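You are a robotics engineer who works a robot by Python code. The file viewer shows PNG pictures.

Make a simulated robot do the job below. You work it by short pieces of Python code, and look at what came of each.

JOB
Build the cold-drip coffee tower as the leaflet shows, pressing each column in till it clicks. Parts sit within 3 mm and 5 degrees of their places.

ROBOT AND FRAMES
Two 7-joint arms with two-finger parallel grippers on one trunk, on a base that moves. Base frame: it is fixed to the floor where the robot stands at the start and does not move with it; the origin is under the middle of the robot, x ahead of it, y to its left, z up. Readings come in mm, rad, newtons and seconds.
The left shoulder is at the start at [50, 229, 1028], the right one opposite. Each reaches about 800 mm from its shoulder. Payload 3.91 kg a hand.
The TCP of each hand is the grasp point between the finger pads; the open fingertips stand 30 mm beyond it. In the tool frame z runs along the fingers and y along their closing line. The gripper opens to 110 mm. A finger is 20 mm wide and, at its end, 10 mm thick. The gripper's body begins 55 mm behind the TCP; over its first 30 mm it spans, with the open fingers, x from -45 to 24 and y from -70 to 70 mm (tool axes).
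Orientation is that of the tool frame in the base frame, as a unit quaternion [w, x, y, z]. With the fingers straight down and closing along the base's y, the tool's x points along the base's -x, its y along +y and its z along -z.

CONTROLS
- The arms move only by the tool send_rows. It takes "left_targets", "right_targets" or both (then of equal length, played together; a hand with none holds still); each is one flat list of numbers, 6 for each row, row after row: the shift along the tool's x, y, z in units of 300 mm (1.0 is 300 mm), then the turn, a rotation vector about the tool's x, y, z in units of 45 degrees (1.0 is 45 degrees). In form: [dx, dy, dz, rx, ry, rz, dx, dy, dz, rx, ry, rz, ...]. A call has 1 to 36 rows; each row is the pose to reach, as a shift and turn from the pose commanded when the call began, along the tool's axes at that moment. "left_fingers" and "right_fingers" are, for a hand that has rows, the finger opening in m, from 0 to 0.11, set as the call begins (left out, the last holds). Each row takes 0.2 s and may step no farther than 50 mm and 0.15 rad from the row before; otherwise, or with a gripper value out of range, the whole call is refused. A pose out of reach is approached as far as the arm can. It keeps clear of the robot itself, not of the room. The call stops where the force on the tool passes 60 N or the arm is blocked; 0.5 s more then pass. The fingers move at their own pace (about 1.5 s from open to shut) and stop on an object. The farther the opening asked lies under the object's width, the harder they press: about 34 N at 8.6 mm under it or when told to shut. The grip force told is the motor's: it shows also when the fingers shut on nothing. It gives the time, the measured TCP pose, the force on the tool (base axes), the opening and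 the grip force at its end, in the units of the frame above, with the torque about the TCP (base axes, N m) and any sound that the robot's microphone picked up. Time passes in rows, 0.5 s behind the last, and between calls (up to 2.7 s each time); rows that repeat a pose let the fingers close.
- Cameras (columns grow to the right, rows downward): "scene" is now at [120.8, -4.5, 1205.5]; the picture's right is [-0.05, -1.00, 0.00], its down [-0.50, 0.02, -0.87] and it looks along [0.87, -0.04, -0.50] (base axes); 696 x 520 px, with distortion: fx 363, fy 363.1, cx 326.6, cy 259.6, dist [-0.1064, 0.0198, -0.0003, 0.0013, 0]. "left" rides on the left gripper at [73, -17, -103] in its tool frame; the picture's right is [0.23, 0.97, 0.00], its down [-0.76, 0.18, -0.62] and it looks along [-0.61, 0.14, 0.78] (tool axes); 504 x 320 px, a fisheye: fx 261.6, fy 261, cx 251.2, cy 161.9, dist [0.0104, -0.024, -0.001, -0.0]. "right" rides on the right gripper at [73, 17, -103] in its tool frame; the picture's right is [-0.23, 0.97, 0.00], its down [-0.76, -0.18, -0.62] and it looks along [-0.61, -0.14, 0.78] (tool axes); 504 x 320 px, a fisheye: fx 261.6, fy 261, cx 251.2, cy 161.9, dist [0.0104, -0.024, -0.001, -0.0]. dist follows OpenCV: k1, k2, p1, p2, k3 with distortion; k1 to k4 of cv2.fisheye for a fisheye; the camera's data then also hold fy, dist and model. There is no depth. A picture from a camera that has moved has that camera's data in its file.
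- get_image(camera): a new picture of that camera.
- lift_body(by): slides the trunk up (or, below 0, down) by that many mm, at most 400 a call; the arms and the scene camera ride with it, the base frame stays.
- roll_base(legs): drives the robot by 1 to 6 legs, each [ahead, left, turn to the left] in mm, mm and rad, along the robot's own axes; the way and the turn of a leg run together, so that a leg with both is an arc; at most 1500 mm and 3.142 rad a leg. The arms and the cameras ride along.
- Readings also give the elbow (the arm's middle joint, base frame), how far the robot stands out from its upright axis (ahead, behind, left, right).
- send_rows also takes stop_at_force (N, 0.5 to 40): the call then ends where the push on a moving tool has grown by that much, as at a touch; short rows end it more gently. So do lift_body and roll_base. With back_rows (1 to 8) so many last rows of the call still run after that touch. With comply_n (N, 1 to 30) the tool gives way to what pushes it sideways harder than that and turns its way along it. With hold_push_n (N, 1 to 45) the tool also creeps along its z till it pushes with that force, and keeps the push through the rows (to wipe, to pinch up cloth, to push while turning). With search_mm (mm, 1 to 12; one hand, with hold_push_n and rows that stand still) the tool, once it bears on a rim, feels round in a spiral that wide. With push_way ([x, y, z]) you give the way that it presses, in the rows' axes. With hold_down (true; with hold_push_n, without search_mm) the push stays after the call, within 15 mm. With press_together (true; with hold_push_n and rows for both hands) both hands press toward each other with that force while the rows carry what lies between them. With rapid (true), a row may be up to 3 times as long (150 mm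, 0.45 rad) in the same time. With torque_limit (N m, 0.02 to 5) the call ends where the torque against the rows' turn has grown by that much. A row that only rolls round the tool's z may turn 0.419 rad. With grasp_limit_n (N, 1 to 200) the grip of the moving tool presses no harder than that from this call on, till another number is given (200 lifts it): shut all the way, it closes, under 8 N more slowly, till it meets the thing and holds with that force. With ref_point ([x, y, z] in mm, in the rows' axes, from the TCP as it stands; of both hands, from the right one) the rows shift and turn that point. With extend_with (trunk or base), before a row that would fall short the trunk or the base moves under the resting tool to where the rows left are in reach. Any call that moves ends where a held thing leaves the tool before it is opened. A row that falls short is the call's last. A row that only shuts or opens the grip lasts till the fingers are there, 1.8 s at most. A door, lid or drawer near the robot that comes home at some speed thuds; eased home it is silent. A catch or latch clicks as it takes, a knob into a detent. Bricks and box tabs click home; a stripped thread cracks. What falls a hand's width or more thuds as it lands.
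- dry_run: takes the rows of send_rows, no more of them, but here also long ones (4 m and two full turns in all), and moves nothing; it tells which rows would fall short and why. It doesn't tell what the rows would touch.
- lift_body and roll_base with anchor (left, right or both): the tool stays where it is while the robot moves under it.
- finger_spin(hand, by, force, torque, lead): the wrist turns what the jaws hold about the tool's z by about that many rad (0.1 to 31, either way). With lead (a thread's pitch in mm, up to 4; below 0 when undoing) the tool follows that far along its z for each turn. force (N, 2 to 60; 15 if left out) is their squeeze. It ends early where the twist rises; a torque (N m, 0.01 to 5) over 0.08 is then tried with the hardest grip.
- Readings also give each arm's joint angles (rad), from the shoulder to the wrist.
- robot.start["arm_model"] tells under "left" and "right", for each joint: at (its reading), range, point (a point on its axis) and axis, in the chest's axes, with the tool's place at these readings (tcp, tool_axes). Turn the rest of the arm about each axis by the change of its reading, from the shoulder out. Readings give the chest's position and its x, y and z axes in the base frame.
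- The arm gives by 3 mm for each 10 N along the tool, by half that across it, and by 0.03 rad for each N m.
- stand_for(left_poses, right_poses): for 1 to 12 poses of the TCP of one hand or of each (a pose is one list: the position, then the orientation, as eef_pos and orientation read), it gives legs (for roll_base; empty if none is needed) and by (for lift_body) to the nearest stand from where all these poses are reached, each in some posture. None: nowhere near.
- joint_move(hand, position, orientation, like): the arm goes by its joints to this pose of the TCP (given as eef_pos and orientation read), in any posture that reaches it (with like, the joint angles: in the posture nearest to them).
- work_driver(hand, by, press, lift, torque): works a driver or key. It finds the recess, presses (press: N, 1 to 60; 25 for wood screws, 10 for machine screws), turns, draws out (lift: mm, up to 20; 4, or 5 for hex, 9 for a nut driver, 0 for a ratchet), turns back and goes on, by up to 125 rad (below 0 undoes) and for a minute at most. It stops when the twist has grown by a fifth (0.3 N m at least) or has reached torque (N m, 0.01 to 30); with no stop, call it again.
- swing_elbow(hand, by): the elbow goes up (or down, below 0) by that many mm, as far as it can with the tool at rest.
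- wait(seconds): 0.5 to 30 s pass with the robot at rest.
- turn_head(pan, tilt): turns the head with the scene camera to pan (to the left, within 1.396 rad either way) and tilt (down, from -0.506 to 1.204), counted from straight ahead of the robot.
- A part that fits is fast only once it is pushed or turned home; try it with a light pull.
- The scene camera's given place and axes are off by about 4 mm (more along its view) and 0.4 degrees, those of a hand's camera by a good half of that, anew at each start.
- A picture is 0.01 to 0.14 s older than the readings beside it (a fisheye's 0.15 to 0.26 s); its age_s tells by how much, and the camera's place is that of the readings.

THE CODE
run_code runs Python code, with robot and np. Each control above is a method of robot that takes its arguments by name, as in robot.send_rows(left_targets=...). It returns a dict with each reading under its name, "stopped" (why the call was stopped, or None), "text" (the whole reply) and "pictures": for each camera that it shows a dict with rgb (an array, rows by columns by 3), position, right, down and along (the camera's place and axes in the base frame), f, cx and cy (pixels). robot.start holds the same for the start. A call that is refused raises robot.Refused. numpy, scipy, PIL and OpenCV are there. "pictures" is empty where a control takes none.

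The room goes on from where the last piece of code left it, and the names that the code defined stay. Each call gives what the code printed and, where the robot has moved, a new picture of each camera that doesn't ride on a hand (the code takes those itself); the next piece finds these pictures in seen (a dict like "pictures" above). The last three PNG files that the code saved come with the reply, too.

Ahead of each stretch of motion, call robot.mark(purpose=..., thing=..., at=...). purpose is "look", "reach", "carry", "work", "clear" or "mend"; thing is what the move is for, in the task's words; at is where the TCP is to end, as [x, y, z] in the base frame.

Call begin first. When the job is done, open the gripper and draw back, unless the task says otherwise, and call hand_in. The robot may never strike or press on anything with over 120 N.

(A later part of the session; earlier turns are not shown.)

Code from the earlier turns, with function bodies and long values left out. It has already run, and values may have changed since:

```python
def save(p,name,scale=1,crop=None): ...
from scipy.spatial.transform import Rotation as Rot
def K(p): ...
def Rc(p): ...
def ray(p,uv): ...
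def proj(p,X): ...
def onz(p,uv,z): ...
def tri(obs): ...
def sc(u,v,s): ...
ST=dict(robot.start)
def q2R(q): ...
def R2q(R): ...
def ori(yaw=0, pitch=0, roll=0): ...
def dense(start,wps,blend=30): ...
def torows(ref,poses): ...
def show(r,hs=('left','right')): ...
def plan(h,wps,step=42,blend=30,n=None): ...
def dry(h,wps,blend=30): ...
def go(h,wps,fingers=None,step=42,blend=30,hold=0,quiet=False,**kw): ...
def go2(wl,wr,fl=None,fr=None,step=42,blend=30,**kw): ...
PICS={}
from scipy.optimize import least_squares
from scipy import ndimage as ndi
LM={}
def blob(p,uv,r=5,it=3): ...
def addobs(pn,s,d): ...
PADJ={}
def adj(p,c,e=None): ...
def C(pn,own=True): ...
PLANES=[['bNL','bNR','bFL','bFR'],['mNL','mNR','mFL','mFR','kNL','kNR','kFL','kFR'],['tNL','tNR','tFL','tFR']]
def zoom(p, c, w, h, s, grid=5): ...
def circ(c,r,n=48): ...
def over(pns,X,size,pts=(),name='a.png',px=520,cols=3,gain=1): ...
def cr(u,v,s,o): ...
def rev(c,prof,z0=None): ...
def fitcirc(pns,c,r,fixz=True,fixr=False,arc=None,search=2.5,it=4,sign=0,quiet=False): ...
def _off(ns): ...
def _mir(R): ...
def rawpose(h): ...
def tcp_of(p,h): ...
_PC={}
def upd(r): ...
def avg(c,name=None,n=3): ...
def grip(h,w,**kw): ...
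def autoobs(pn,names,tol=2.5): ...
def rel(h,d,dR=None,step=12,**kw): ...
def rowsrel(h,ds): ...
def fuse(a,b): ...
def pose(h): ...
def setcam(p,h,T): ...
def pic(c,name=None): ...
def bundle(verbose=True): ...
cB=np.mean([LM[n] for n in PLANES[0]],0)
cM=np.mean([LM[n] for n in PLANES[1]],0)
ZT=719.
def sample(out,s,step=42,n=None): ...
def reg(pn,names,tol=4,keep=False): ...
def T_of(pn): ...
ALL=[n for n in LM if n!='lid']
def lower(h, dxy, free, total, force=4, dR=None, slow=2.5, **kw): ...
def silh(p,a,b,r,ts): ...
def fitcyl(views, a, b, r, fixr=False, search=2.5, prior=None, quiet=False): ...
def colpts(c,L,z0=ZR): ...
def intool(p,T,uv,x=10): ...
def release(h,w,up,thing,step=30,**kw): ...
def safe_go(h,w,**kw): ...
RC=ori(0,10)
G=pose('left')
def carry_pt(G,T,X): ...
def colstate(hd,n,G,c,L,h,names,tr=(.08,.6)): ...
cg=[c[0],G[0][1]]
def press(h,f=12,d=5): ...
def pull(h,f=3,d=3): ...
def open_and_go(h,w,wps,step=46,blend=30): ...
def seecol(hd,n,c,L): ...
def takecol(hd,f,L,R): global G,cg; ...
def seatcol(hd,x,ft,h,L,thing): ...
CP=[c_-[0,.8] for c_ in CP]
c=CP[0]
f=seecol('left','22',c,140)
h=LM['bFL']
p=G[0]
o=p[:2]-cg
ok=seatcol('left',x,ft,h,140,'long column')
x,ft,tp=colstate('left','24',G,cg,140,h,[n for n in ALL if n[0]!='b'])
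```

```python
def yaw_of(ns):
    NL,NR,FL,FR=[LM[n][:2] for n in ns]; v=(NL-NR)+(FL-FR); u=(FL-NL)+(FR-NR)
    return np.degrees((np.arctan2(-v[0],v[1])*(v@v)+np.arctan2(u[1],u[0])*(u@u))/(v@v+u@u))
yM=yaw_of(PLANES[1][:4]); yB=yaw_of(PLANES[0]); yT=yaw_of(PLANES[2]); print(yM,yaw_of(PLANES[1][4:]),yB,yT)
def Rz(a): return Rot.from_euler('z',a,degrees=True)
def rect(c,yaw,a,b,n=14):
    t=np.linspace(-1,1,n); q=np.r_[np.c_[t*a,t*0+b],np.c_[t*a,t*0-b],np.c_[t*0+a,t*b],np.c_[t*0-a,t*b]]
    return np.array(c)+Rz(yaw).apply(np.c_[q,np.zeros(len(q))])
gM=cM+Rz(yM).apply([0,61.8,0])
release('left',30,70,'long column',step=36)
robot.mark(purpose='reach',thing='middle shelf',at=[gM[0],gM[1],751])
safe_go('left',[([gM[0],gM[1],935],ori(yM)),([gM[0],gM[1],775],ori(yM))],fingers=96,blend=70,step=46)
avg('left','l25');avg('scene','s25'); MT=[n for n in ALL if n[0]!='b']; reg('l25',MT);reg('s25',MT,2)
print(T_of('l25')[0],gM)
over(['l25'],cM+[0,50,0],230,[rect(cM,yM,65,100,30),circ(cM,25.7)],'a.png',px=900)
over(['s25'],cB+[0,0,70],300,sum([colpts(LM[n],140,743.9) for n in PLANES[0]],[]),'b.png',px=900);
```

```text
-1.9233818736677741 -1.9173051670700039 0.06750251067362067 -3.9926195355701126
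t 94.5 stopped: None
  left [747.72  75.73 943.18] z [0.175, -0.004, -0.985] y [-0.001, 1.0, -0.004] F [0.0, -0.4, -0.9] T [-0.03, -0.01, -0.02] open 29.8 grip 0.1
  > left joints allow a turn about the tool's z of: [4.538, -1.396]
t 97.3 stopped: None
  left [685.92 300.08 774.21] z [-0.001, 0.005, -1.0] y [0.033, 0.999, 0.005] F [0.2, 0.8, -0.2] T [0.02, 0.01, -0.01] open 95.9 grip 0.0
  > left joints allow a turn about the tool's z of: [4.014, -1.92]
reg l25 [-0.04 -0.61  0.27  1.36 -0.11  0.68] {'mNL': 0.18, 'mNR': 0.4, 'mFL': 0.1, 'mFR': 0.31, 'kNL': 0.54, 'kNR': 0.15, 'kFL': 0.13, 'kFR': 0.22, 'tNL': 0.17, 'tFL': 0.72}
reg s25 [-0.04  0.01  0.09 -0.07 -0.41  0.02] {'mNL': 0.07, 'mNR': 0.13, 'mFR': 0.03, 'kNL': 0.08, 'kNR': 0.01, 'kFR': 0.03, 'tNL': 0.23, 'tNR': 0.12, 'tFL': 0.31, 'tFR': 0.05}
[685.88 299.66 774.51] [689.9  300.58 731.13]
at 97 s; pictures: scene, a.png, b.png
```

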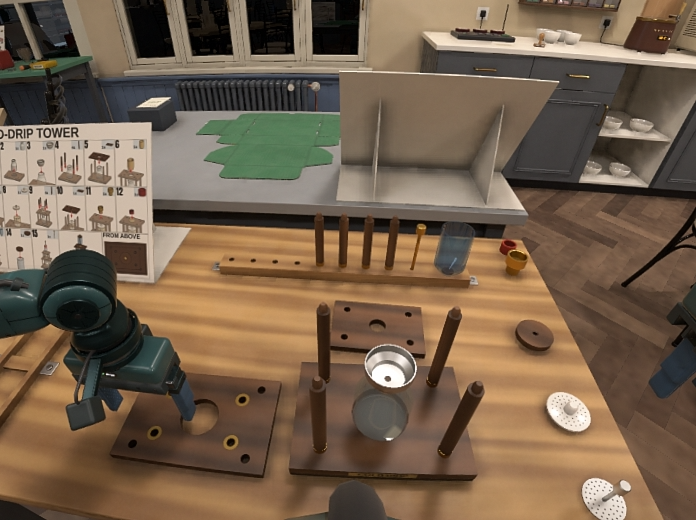

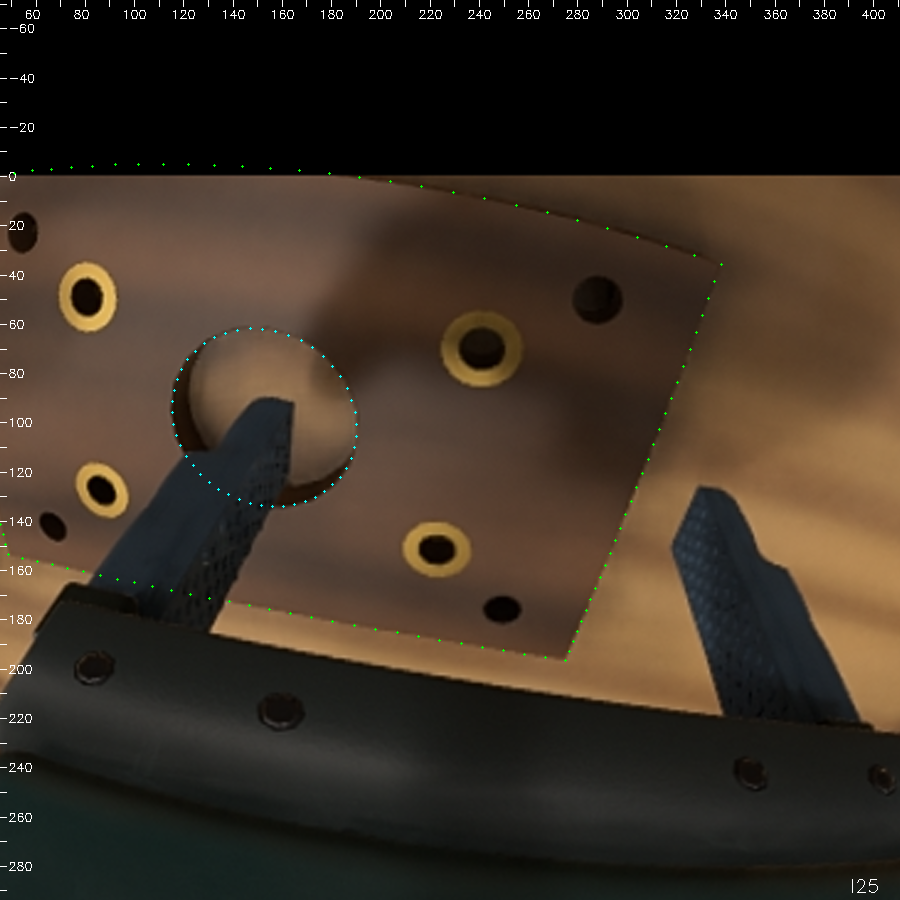

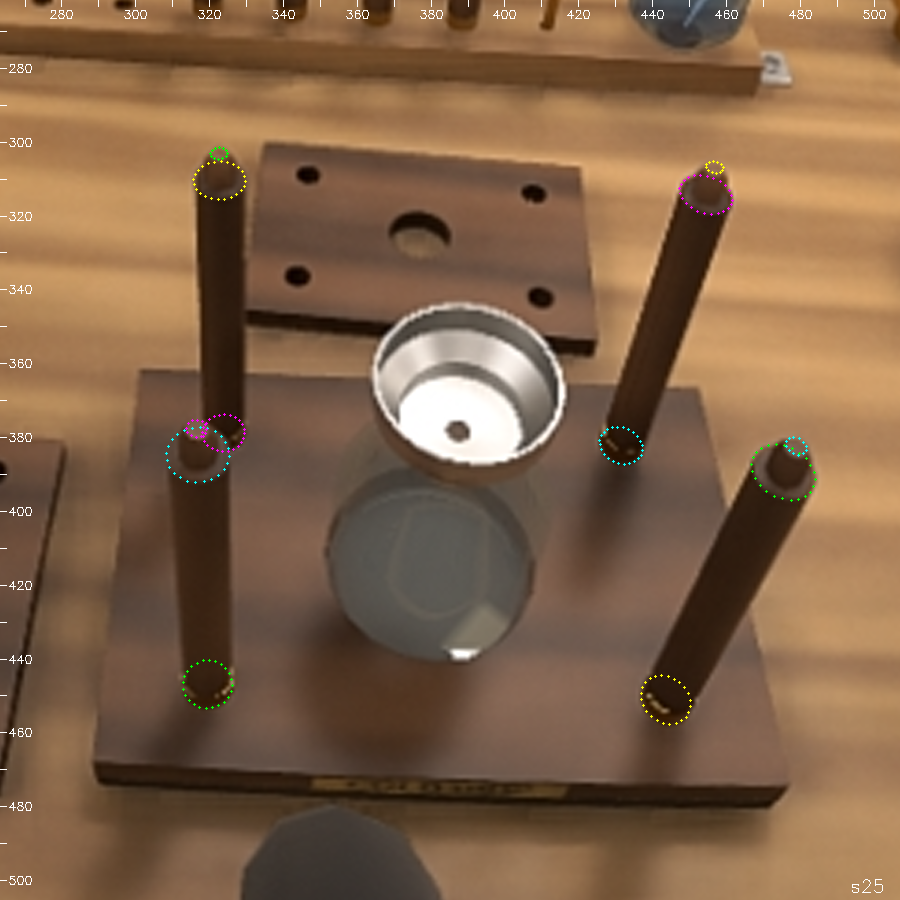

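```python
T=T_of('l25'); _PC['left']=T
r=lower('left',gM[:2]-T[0][:2],15,T[0][2]-751.5,5,slow=4.5,dR=ori(yM)*T[1].inv())
grip('left',0)
G=pose('left'); avg('left','l26'); avg('scene','s26'); reg('s26',MT,2); reg('l26',MT)
assert 70<ST['left_opening']<80
over(['l26','s26'],cM+[0,20,0],260,[rect(cM,yM,65,100,30),circ(cM,25.7)],'a.png',px=750);
```

```text
t 98.8 stopped: None
  left [691.87 302.52 751.92] z [-0.002, -0.003, -1.0] y [0.034, 0.999, -0.003] F [0.0, -0.1, -0.6] T [0.0, 0.02, -0.01] open 95.9 grip 0.1
  > left joints allow a turn about the tool's z of: [4.014, -1.92]
  moved [  6.     2.85 -22.59]
t 100.0 stopped: None
  left [691.94 302.55 752.03] z [-0.002, -0.003, -1.0] y [0.034, 0.999, -0.003] F [-0.8, 1.3, 0.2] T [0.0, -0.1, 0.02] open 73.2 grip 33.6
  > left joints allow a turn about the tool's z of: [4.014, -1.92]
reg s26 [-0.09  0.06  0.18  0.11 -0.32 -0.07] {'mNL': 0.09, 'mNR': 0.13, 'mFR': 0.09, 'kNL': 0.08, 'kNR': 0.11, 'kFR': 0.05, 'tNL': 0.27, 'tNR': 0.06, 'tFL': 0.33, 'tFR': 0.07}
reg l26 [-0.51 -0.89 -0.89  0.65 -0.51  1.61] {'mNL': 0.39, 'mNR': 0.37, 'mFL': 0.15, 'mFR': 0.21, 'kNL': 0.16, 'kNR': 0.3, 'kFL': 0.11, 'kFR': 0.21, 'tFL': 0.59}
at 100 s; pictures: scene, a.png
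```

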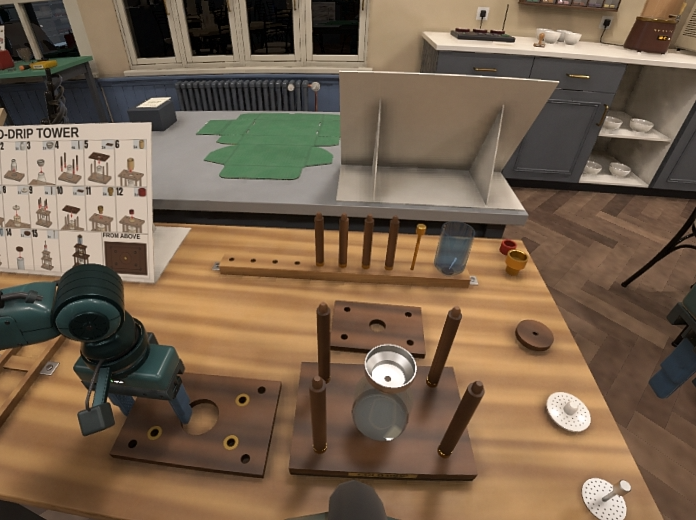

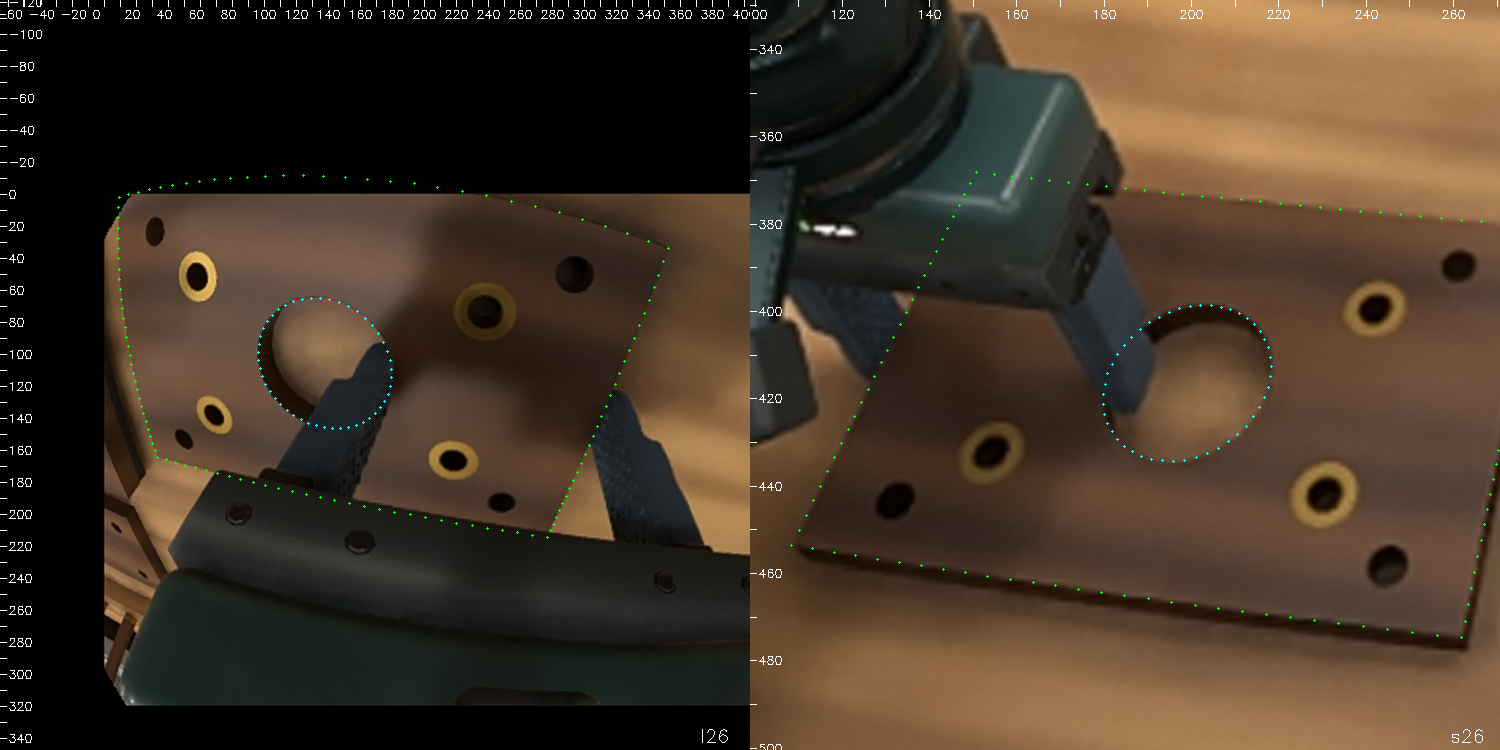

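```python
G=T_of('l26')
def tool_for(G,obj0,obj1):
    dR=obj1[1]*obj0[1].inv(); return obj1[0]+dR.apply(G[0]-obj0[0]), dR*G[1]
tp_,tR=tool_for(G,(cM,Rz(yM)),(np.array([cB[0],cB[1],896.]),Rz(yB))); print(tp_)
robot.mark(purpose='carry',thing='middle shelf',at=tp_.tolist())
_PC['left']=G
safe_go('left',[(G[0]+[0,0,215],G[1]),(tp_+[0,0,50],tR),(tp_+[0,0,20],tR)],blend=[45,18],step=36)
avg('left','l27');avg('scene','s27'); save(PICS['l27'],'l.png',2.5)
```

```text
[701.48  62.26 916.06]
t 103.8 stopped: None
  left [701.61  62.   937.85] z [-0.002, -0.004, -1.0] y [-0.005, 1.0, -0.004] F [0.0, -0.5, -1.9] T [0.14, 0.0, 0.02] open 73.2 grip 33.8
  > left joints allow a turn about the tool's z of: [4.538, -2.094]
at 104 s; pictures: scene, l.png
```

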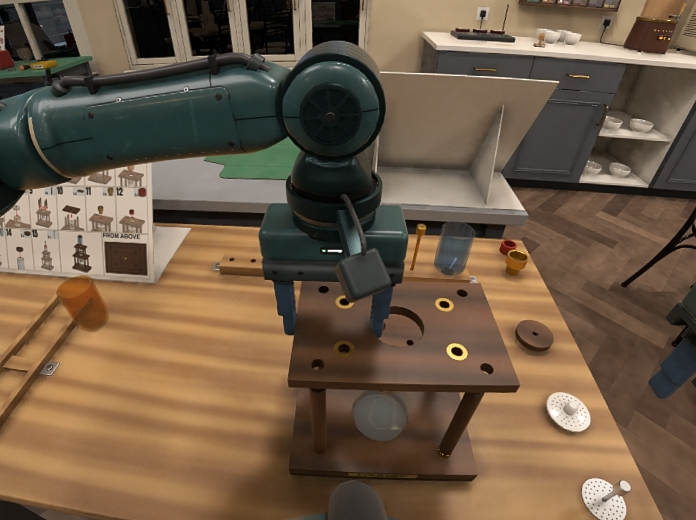

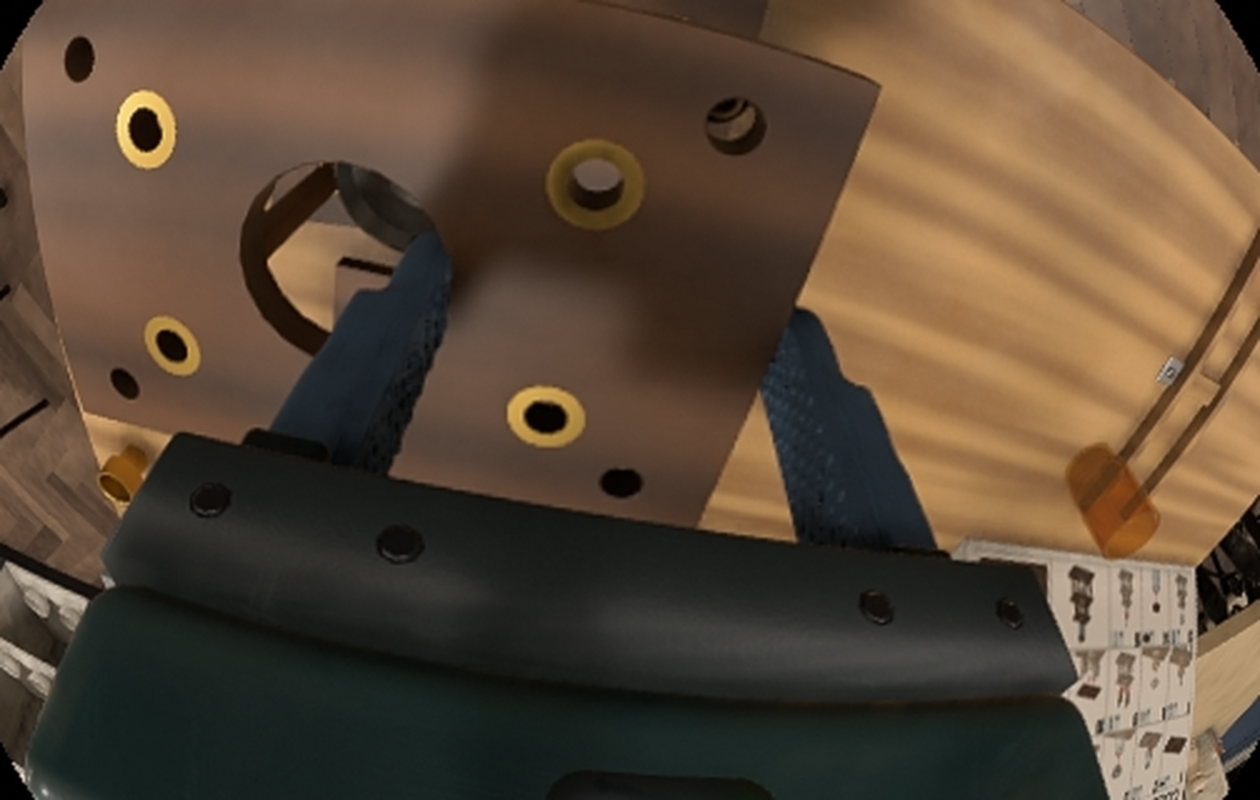

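```python
SD=np.array([0,.04,.04,-.22,-.33,.15])
def fitbody(pns,curves,T0,sg=(2,2,1,.006,.006,.01),search=2.5):
    # curves: list of (points, tangents) in the body frame
    Pb=np.vstack([c[0] for c in curves]); Tb=np.vstack([c[1] for c in curves]); x=np.zeros(6); cams=[C(n) for n in pns]
    W=lambda x,Q:T0[0]+x[:3]+(Rot.from_rotvec(x[3:]/100)*T0[1]).apply(Q)
    for k in range(5):
        E=[]
        for p in cams:
            u=proj(p,W(x,Pb)); t=proj(p,W(x,Pb+.01*Tb))-u; n=np.c_[t[:,1],-t[:,0]]; n/=np.linalg.norm(n,axis=1)[:,None]
            sr=search if k<2 else 1.3; o=np.arange(-sr,sr+.01,.1); im=p['rgb'].astype(float)
            def smp(o):
                q=u[:,None]+n[:,None]*o[None,:,None]; return np.stack([ndi.map_coordinates(im[...,ch],[q[...,1],q[...,0]],order=1,mode='nearest') for ch in range(3)],-1)
            g=np.linalg.norm(smp(o+.7)-smp(o-.7),axis=-1); j=g.argmax(1); w=np.clip(g.max(1)/30,0,1)*((j>0)&(j<len(o)-1))
            w*=(u[:,0]>1)&(u[:,1]>1)&(u[:,0]<im.shape[1]-2)&(u[:,1]<im.shape[0]-2)
            E.append((u+n*o[j][:,None],n,w))
        f=lambda y:np.concatenate([((proj(p,W(y,Pb))-e)*n).sum(1)*w for p,(e,n,w) in zip(cams,E)]+[.3*y/(np.array(sg)*[1,1,1,100,100,100])])
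        s=least_squares(f,x,loss='soft_l1',f_scale=.25); x=s.x
    T=(T0[0]+x[:3],Rot.from_rotvec(x[3:]/100)*T0[1]); print('body',T[0],'rpy',T[1].as_euler('xyz',degrees=True),'shift',x[:3],'med',np.median(np.abs(s.fun)).round(2)); return T
def ccurve(x,y,r,z=0,n=24):
    a=np.linspace(0,2*np.pi,n,endpoint=False); return np.c_[x+r*np.cos(a),y+r*np.sin(a),a*0+z],np.c_[-np.sin(a),np.cos(a),a*0]
def rcurve(a,b,n=20):
    t=np.linspace(-.95,.95,n); q=np.r_[np.c_[t*a,t*0+b],np.c_[t*a,t*0-b],np.c_[t*0+a,t*b],np.c_[t*0-a,t*b]]
    return np.c_[q,np.zeros(4*n)],np.r_[np.tile([1.,0,0],(2*n,1)),np.tile([0,1.,0],(2*n,1))]
SG=[(-1,1),(-1,-1),(1,1),(1,-1)]
MID=[ccurve(48*a,75*b,5.6) for a,b in SG]+[ccurve(30*a,52*b,5.2) for a,b in SG]+[ccurve(30*a,52*b,9.5) for a,b in SG]+[ccurve(0,0,25.7,n=48),rcurve(65,100)]
print(fitcirc(['l25'],LM['mNL'],5.5),fitcirc(['l25'],LM['kFL'],5.2),fitcirc(['l25'],LM['kFL'],9.5))
PADJ['s27']=SD
def carry_T(G,T,O): dR=T[1]*G[1].inv(); return T[0]+dR.apply(O[0]-G[0]),dR*O[1]
O0=carry_T(G,pose('left'),(cM,Rz(yM))); print(O0[0],O0[1].as_euler('xyz',degrees=True))
fitbody(['l27'],MID,O0)
O=fitbody(['s27'],MID,O0); print(cB,yB)
def bpts(T,cur): return [T[0]+T[1].apply(np.vstack([c[0] for c in cur]))]
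over(['s27'],O[0]-[0,0,40],290,bpts(O,MID)+[rect(cB,yB,75,110,30)],'a.png',px=1000);
```

```text
circle [642.33 315.3  731.09   5.78] med 0.11
circle [719.68 289.72 731.2    5.25] med 0.11
circle [719.74 289.78 731.2    9.53] med 0.1
[642.33 315.3  731.09   5.78] [719.68 289.72 731.2    5.25] [719.74 289.78 731.2    9.53]
[700.3   -1.14 917.89] [-0.09  0.04  0.2 ]
body [700.39  -1.15 918.09] rpy [-0.09  0.05  0.22] shift [ 0.09 -0.01  0.2 ] med 0.2
body [701.06  -1.69 917.43] rpy [0.05 0.05 0.35] shift [ 0.76 -0.55 -0.46] med 0.1
[700.04  -0.85 743.92] 0.06750251067362067
at 104 s; pictures: a.png
```

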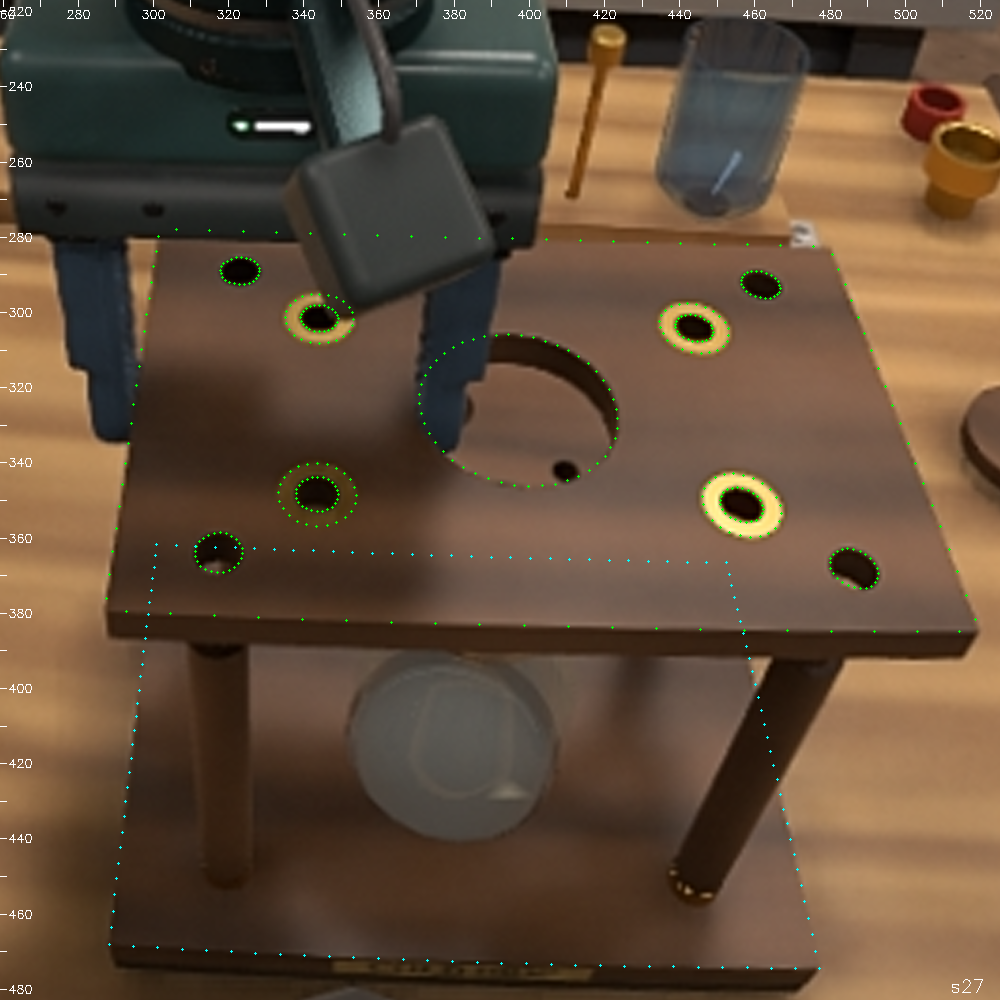

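```python
r=lower('left',[-0.6,0.7],8,25,7,dR=Rz(-.22))
avg('left','l28');avg('scene','s28');PADJ['s28']=SD
O=fitbody(['s28'],MID,carry_T(G,pose('left'),(cM,Rz(yM))))
over(['s28'],O[0]-[0,0,40],290,[rect(cB,yB,75,110,30)],'a.png',px=1000);
```

```text
t 106.3 stopped: stopped in row 9 (left hand): the force on the tool changed by as much as was asked; the commanded pose now lies on the row's line, as far along as the tool got
  left [700.78  61.86 916.43] z [-0.001, -0.001, -1.0] y [0.002, 1.0, -0.001] F [0.3, 0.6, -1.6] T [0.07, -0.05, 0.09] open 73.2 grip 34.1
  > left joints allow a turn about the tool's z of: [4.538, -1.396]
  > stopped in row 9 (left hand): the force on the tool changed by as much as was asked; the commanded pose now lies on the row's line, as far along as the tool got
  moved [ -0.83  -0.14 -21.42]
body [699.28  -1.46 896.46] rpy [0.19 0.01 0.06] shift [ 0.18 -0.25  0.18] med 0.1
at 106 s; pictures: scene, a.png
```

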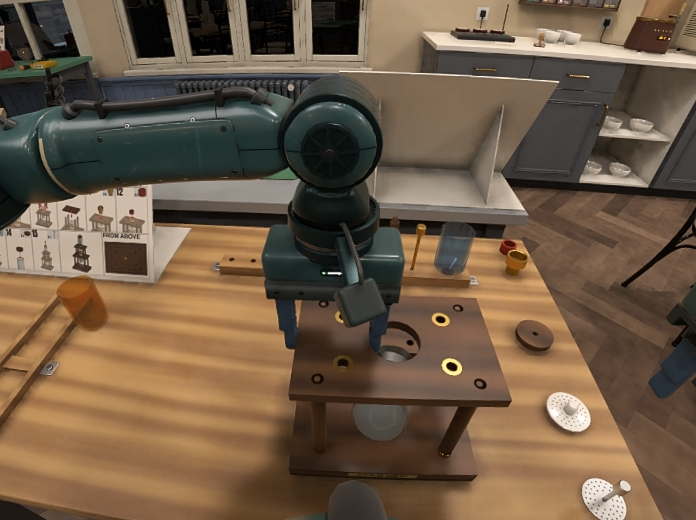

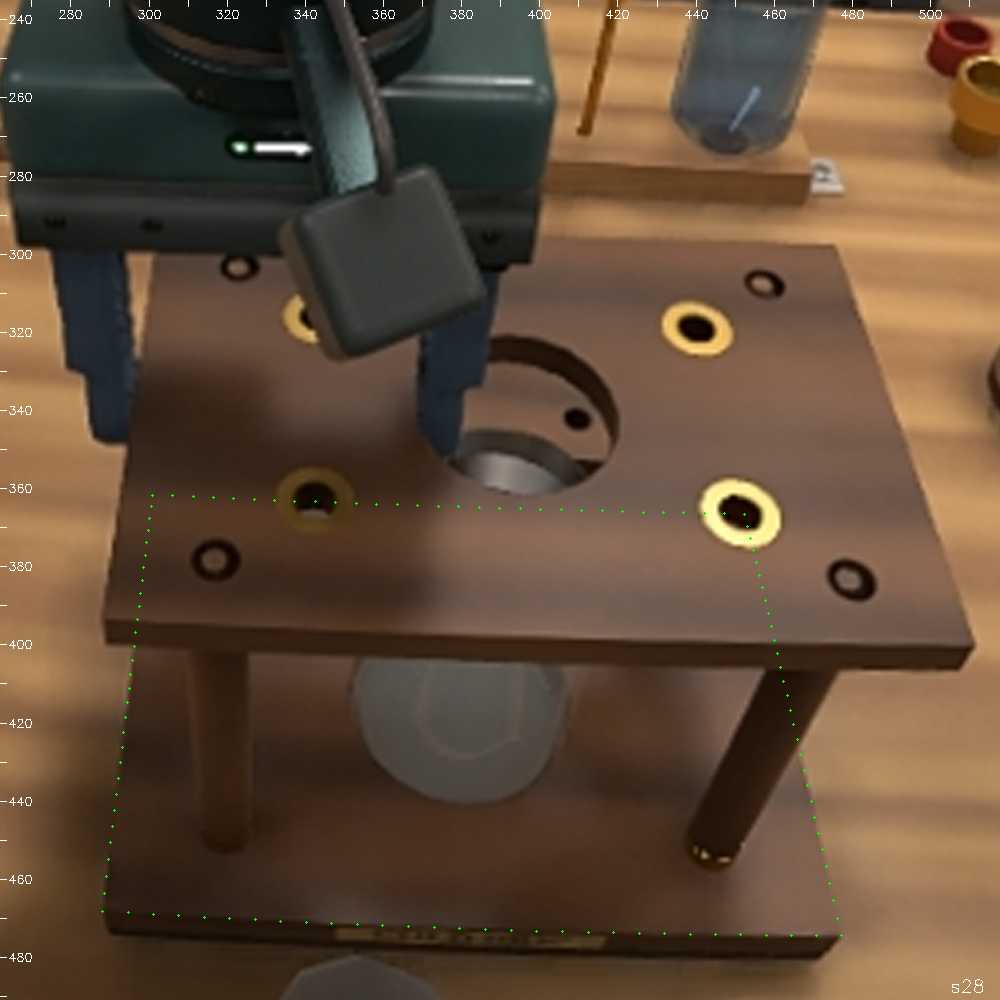

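```python
am=fitcirc(['l4','s3','s4','s9'],[853,490,801],27.5,fixz=False,search=2)
print('leaf TR',tri([(C('s3'),sc(506,261,2)),(C('s1'),sc(720,305,2)),(C('s0'),cr(777,120,5,(0,130)))]),'BR',onz(C('s3'),sc(474,543,2),ZT),'BL',onz(C('s3'),sc(180,488,2),ZT))
over(['l4','l5','s9'],[am[0],am[1],760],140,rev(am,[(25,0),(25,12),(am[3],12),(am[3],am[2]-ZT)]),'a.png');
release('left',90,50,'middle shelf')
robot.mark(purpose='reach',thing='amber grounds cup',at=[am[0],am[1],791])
safe_go('left',[([am[0]-10,am[1]-30,960],ori()),([am[0],am[1],900],ori()),([am[0],am[1],845],ori())],fingers=76,blend=[50,20],step=46)
avg('left','l29');avg('scene','s29');PADJ['s29']=SD
a2=fitcirc(['l29'],am[:3],am[3],search=4)
over(['l29'],[am[0],am[1],770],140,rev(a2,[(a2[3],am[2]-ZT)]),'b.png',px=800);
OM=fitbody(['s29'],MID[4:],(np.array([cB[0],cB[1],896.]),Rz(yB)))
```

```text
circle [853.99 491.84 800.65  27.57] med 0.24
leaf TR (array([1106.17,  412.41,  982.16]), [0.7360037363422778, 0.27891862120725397, 0.6365934568214633]) BR [958.73 418.53 719.  ] BL [968.56 842.26 719.  ]
t 108.0 stopped: None
  left [700.68  63.33 966.82] z [-0.001, -0.0, -1.0] y [0.002, 1.0, -0.0] F [-0.1, 0.5, 0.1] T [0.0, 0.01, -0.03] open 90.0 grip 0.1
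  > left joints allow a turn about the tool's z of: [4.538, -2.094]
t 111.5 stopped: None
  left [853.75 490.72 843.79] z [-0.001, -0.0, -1.0] y [0.003, 1.0, -0.0] F [-0.2, 0.0, 0.5] T [0.01, 0.01, 0.01] open 76.4 grip 0.1
  > left joints allow a turn about the tool's z of: [3.142, -2.618]
circle [853.45 490.9  800.65  27.49] med 0.1
body [699.42  -1.5  896.3 ] rpy [ 0.09 -0.03  0.09] shift [-0.62 -0.65  0.3 ] med 0.1
at 112 s; pictures: scene, a.png, b.png
```

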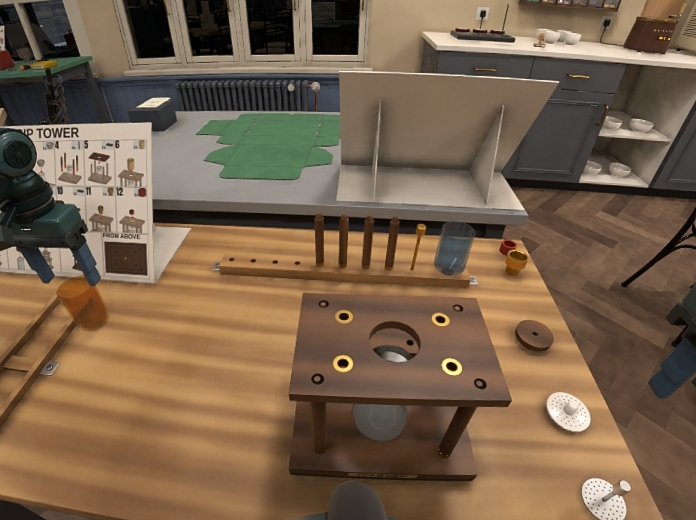

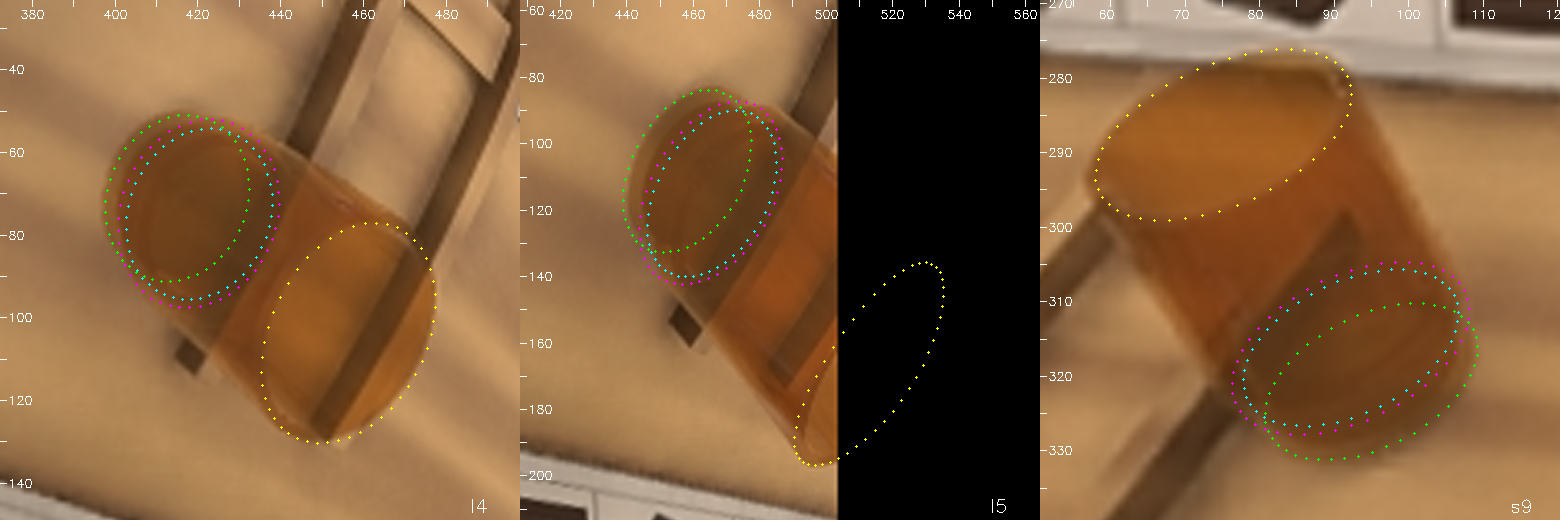

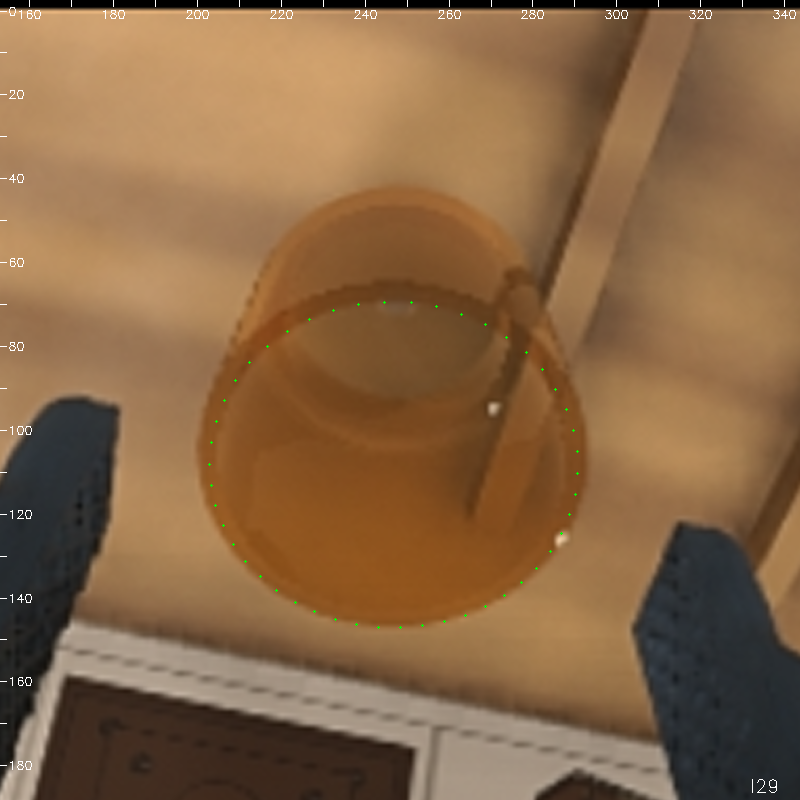

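```python
a3=fitcirc(['l29','l4','s4','s9'],[852,491,801],29,fixz=False,search=1.5,sign=1)
a2=fitcirc(['l29'],a3[:3],a3[3],search=2,sign=1)
assert np.linalg.norm(a2[:2]-[852,491])<2.5
go('left',[([a2[0],a2[1],792],ori())],step=20)
grip('left',0,grasp_limit_n=18)
G=pose('left'); avg('left','l30')
cS=OM[0]
for nm,(a,b) in zip(['NL','NR','FL','FR'],SG): LM['K'+nm]=OM[0]+OM[1].apply([30*a,52*b,0])
KS=['KNL','KNR','KFL','KFR']
tgt=np.array([cS[0]+G[0][0]-a2[0],cS[1],G[0][2]+cS[2]-ZT])
robot.mark(purpose='carry',thing='amber grounds cup',at=(tgt-[0,0,12]).tolist())
safe_go('left',[(G[0]+[0,0,70],ori()),([tgt[0]+50,200,tgt[2]+40],ori()),(tgt+[0,0,40],ori()),(tgt+[0,0,9],ori())],blend=[30,50,18],step=44)
avg('left','l31');avg('scene','s31'); reg('l31',KS); reg('s31',KS,2); T=T_of('l31'); print(T[0],tgt)
b=carry_pt(G,T,[a2[0],G[0][1],ZT]); print(b)
over(['l31','s31'],cS+[0,0,20],130,[circ(b,25),circ(b+[0,0,12],29),circ(b+[0,0,a2[2]-ZT],29)],'a.png',px=780);
```

```text
circle [852.52 490.6  799.51  29.23] med 0.12
circle [852.42 490.53 799.51  29.17] med 0.1
t 113.2 stopped: None
  left [852.84 490.   792.22] z [-0.001, -0.0, -1.0] y [0.002, 1.0, -0.0] F [0.2, -0.2, -1.0] T [-0.01, 0.06, 0.01] open 76.4 grip 0.1
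  > left joints allow a turn about the tool's z of: [3.142, -2.618]
t 114.6 stopped: None
  left [852.45 490.06 791.39] z [-0.001, -0.001, -1.0] y [-0.002, 1.0, -0.001] F [0.1, 1.0, 0.1] T [0.01, 0.02, 0.02] open 56.7 grip 16.8
  > left joints allow a turn about the tool's z of: [3.142, -2.618]
t 118.9 stopped: None
  left [700.37  -1.62 978.96] z [-0.001, -0.001, -1.0] y [-0.002, 1.0, -0.001] F [-0.4, 0.2, -0.6] T [0.04, -0.02, 0.01] open 56.7 grip 17.6
  > left joints allow a turn about the tool's z of: [4.538, -1.92]
reg l31 [-0.48  0.32 -0.52 -0.03  0.47  1.4 ] {'KNL': 0.2, 'KNR': 0.15}
reg s31 [-0.05  0.08  0.09  0.01 -0.14  0.17] {'KNL': 0.55, 'KNR': 0.16, 'KFL': 0.17, 'KFR': 0.05}
[699.82  -1.2  978.41] [699.45  -1.5  968.69]
[699.74  -1.23 906.02]
at 119 s; pictures: scene, a.png
```

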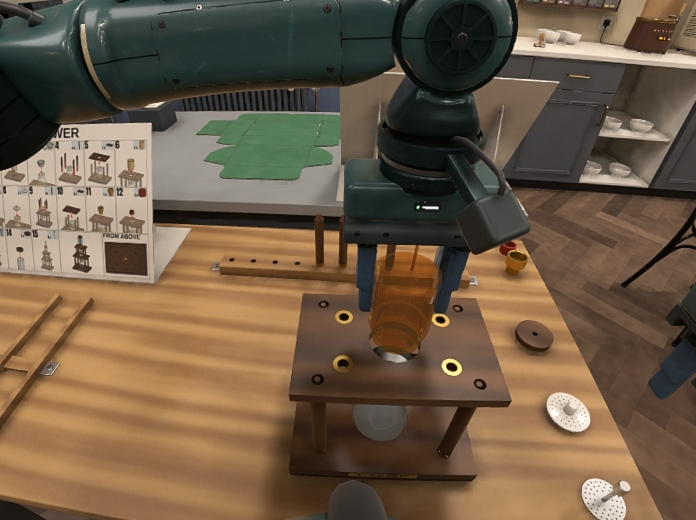

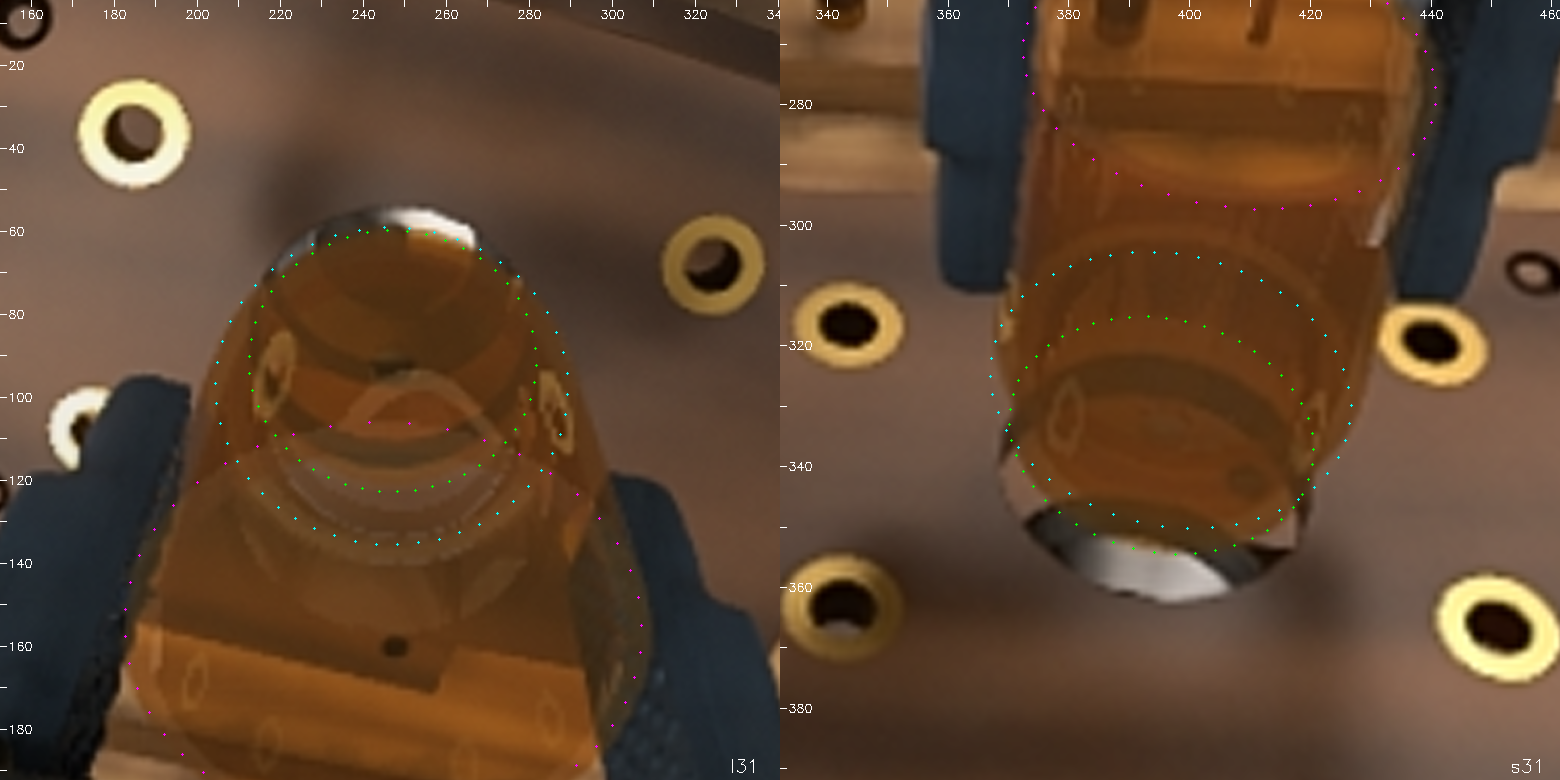

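```python
r=lower('left',[-0.3,-0.25],6,30,3.5)
avg('left','l32');avg('scene','s32'); reg('l32',KS); reg('s32',KS[1:],2); T=T_of('l32')
b=carry_pt(G,T,[a2[0],G[0][1],ZT]); print(b,cS)
over(['l32','s32'],cS+[0,0,10],110,[circ(cS,25.7,24)],'a.png',px=780);
```

```text
t 121.7 stopped: None
  left [699.58  -1.7  948.56] z [-0.002, -0.001, -1.0] y [-0.002, 1.0, -0.001] F [0.2, -0.2, -2.0] T [0.02, 0.01, -0.03] open 56.7 grip 16.7
  > left joints allow a turn about the tool's z of: [4.538, -1.92]
  moved [ -0.79  -0.08 -30.4 ]
reg l32 [ 0.37 -0.47 -1.45 -1.17 -0.08  3.76] {'KNL': 0.46, 'KNR': 0.39}
reg s32 [ 0.06 -0.04  0.04 -0.17 -0.27 -0.06] {'KNR': 0.03, 'KFL': 0.02}
[699.79  -2.11 874.7 ] [699.42  -1.5  896.3 ]
at 122 s; pictures: scene, a.png
```

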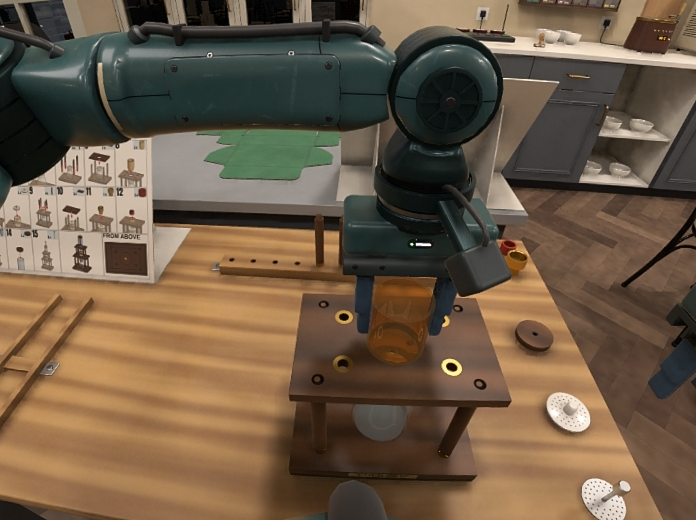

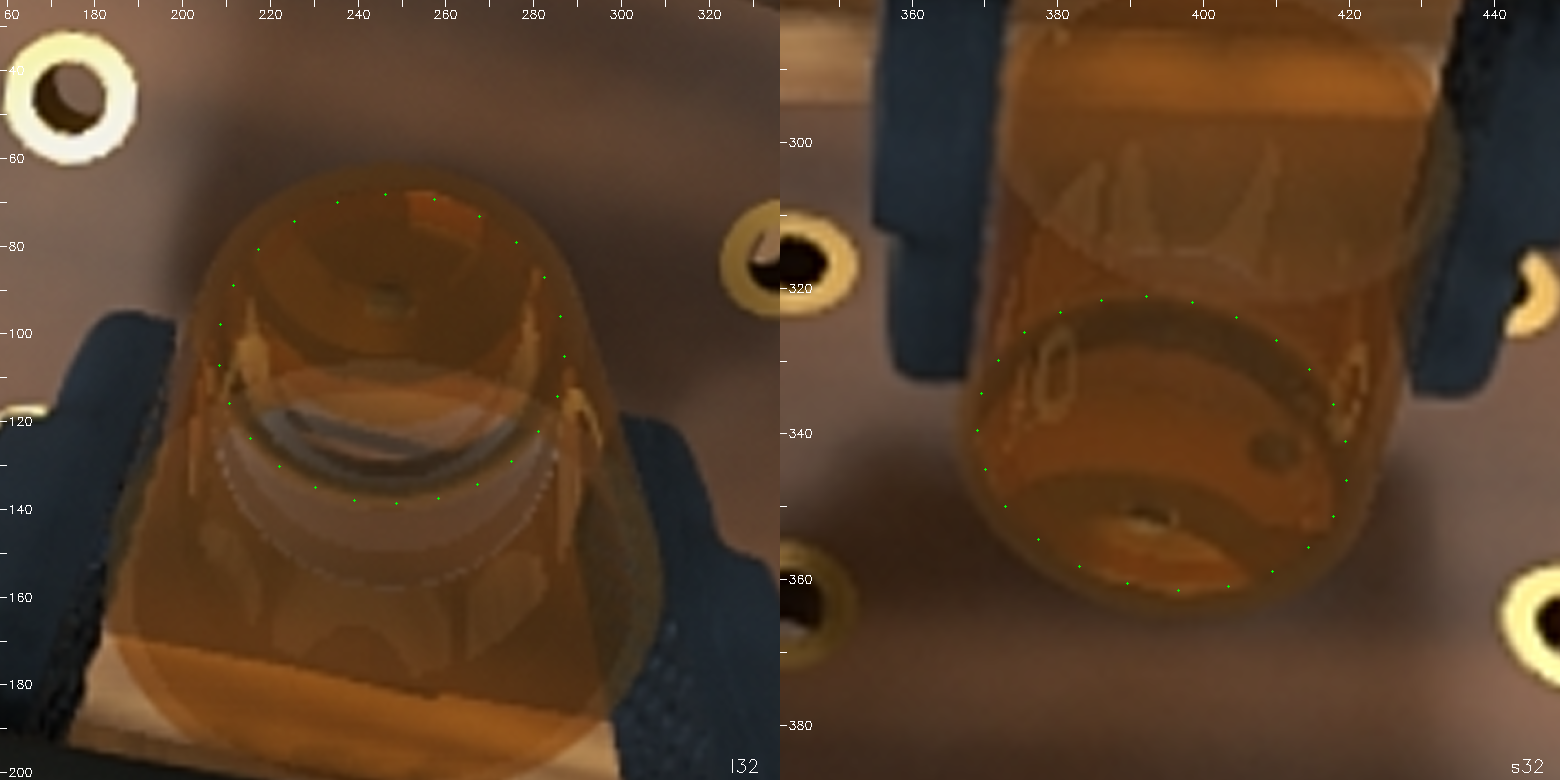

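```python
p0=pose('left')[0]
r=upd(robot.send_rows(left_targets=rowsrel('left',[[0,0,-k*1.8] for k in range(1,6)]),stop_at_force=3.5)); show(r,'left'); print(pose('left')[0]-p0)
avg('left','l33');avg('scene','s33'); PADJ['s33']=SD
over(['l33','s33'],cS+[0,0,10],110,[circ(cS,29.2,36)],'a.png',px=780);
```

```text
t 122.7 stopped: stopped in row 3 (left hand): the force on the tool changed by as much as was asked; the commanded pose now lies on the row's line, as far along as the tool got
  left [699.79  -2.1  948.17] z [-0.002, -0.001, -1.0] y [-0.002, 1.0, -0.001] F [0.1, 0.1, 0.4] T [0.04, -0.04, 0.0] open 56.7 grip 16.3
  > left joints allow a turn about the tool's z of: [4.538, -1.92]
  > stopped in row 3 (left hand): the force on the tool changed by as much as was asked; the commanded pose now lies on the row's line, as far along as the tool got
[ 0.21 -0.4  -0.39]
at 123 s; pictures: scene, a.png
```

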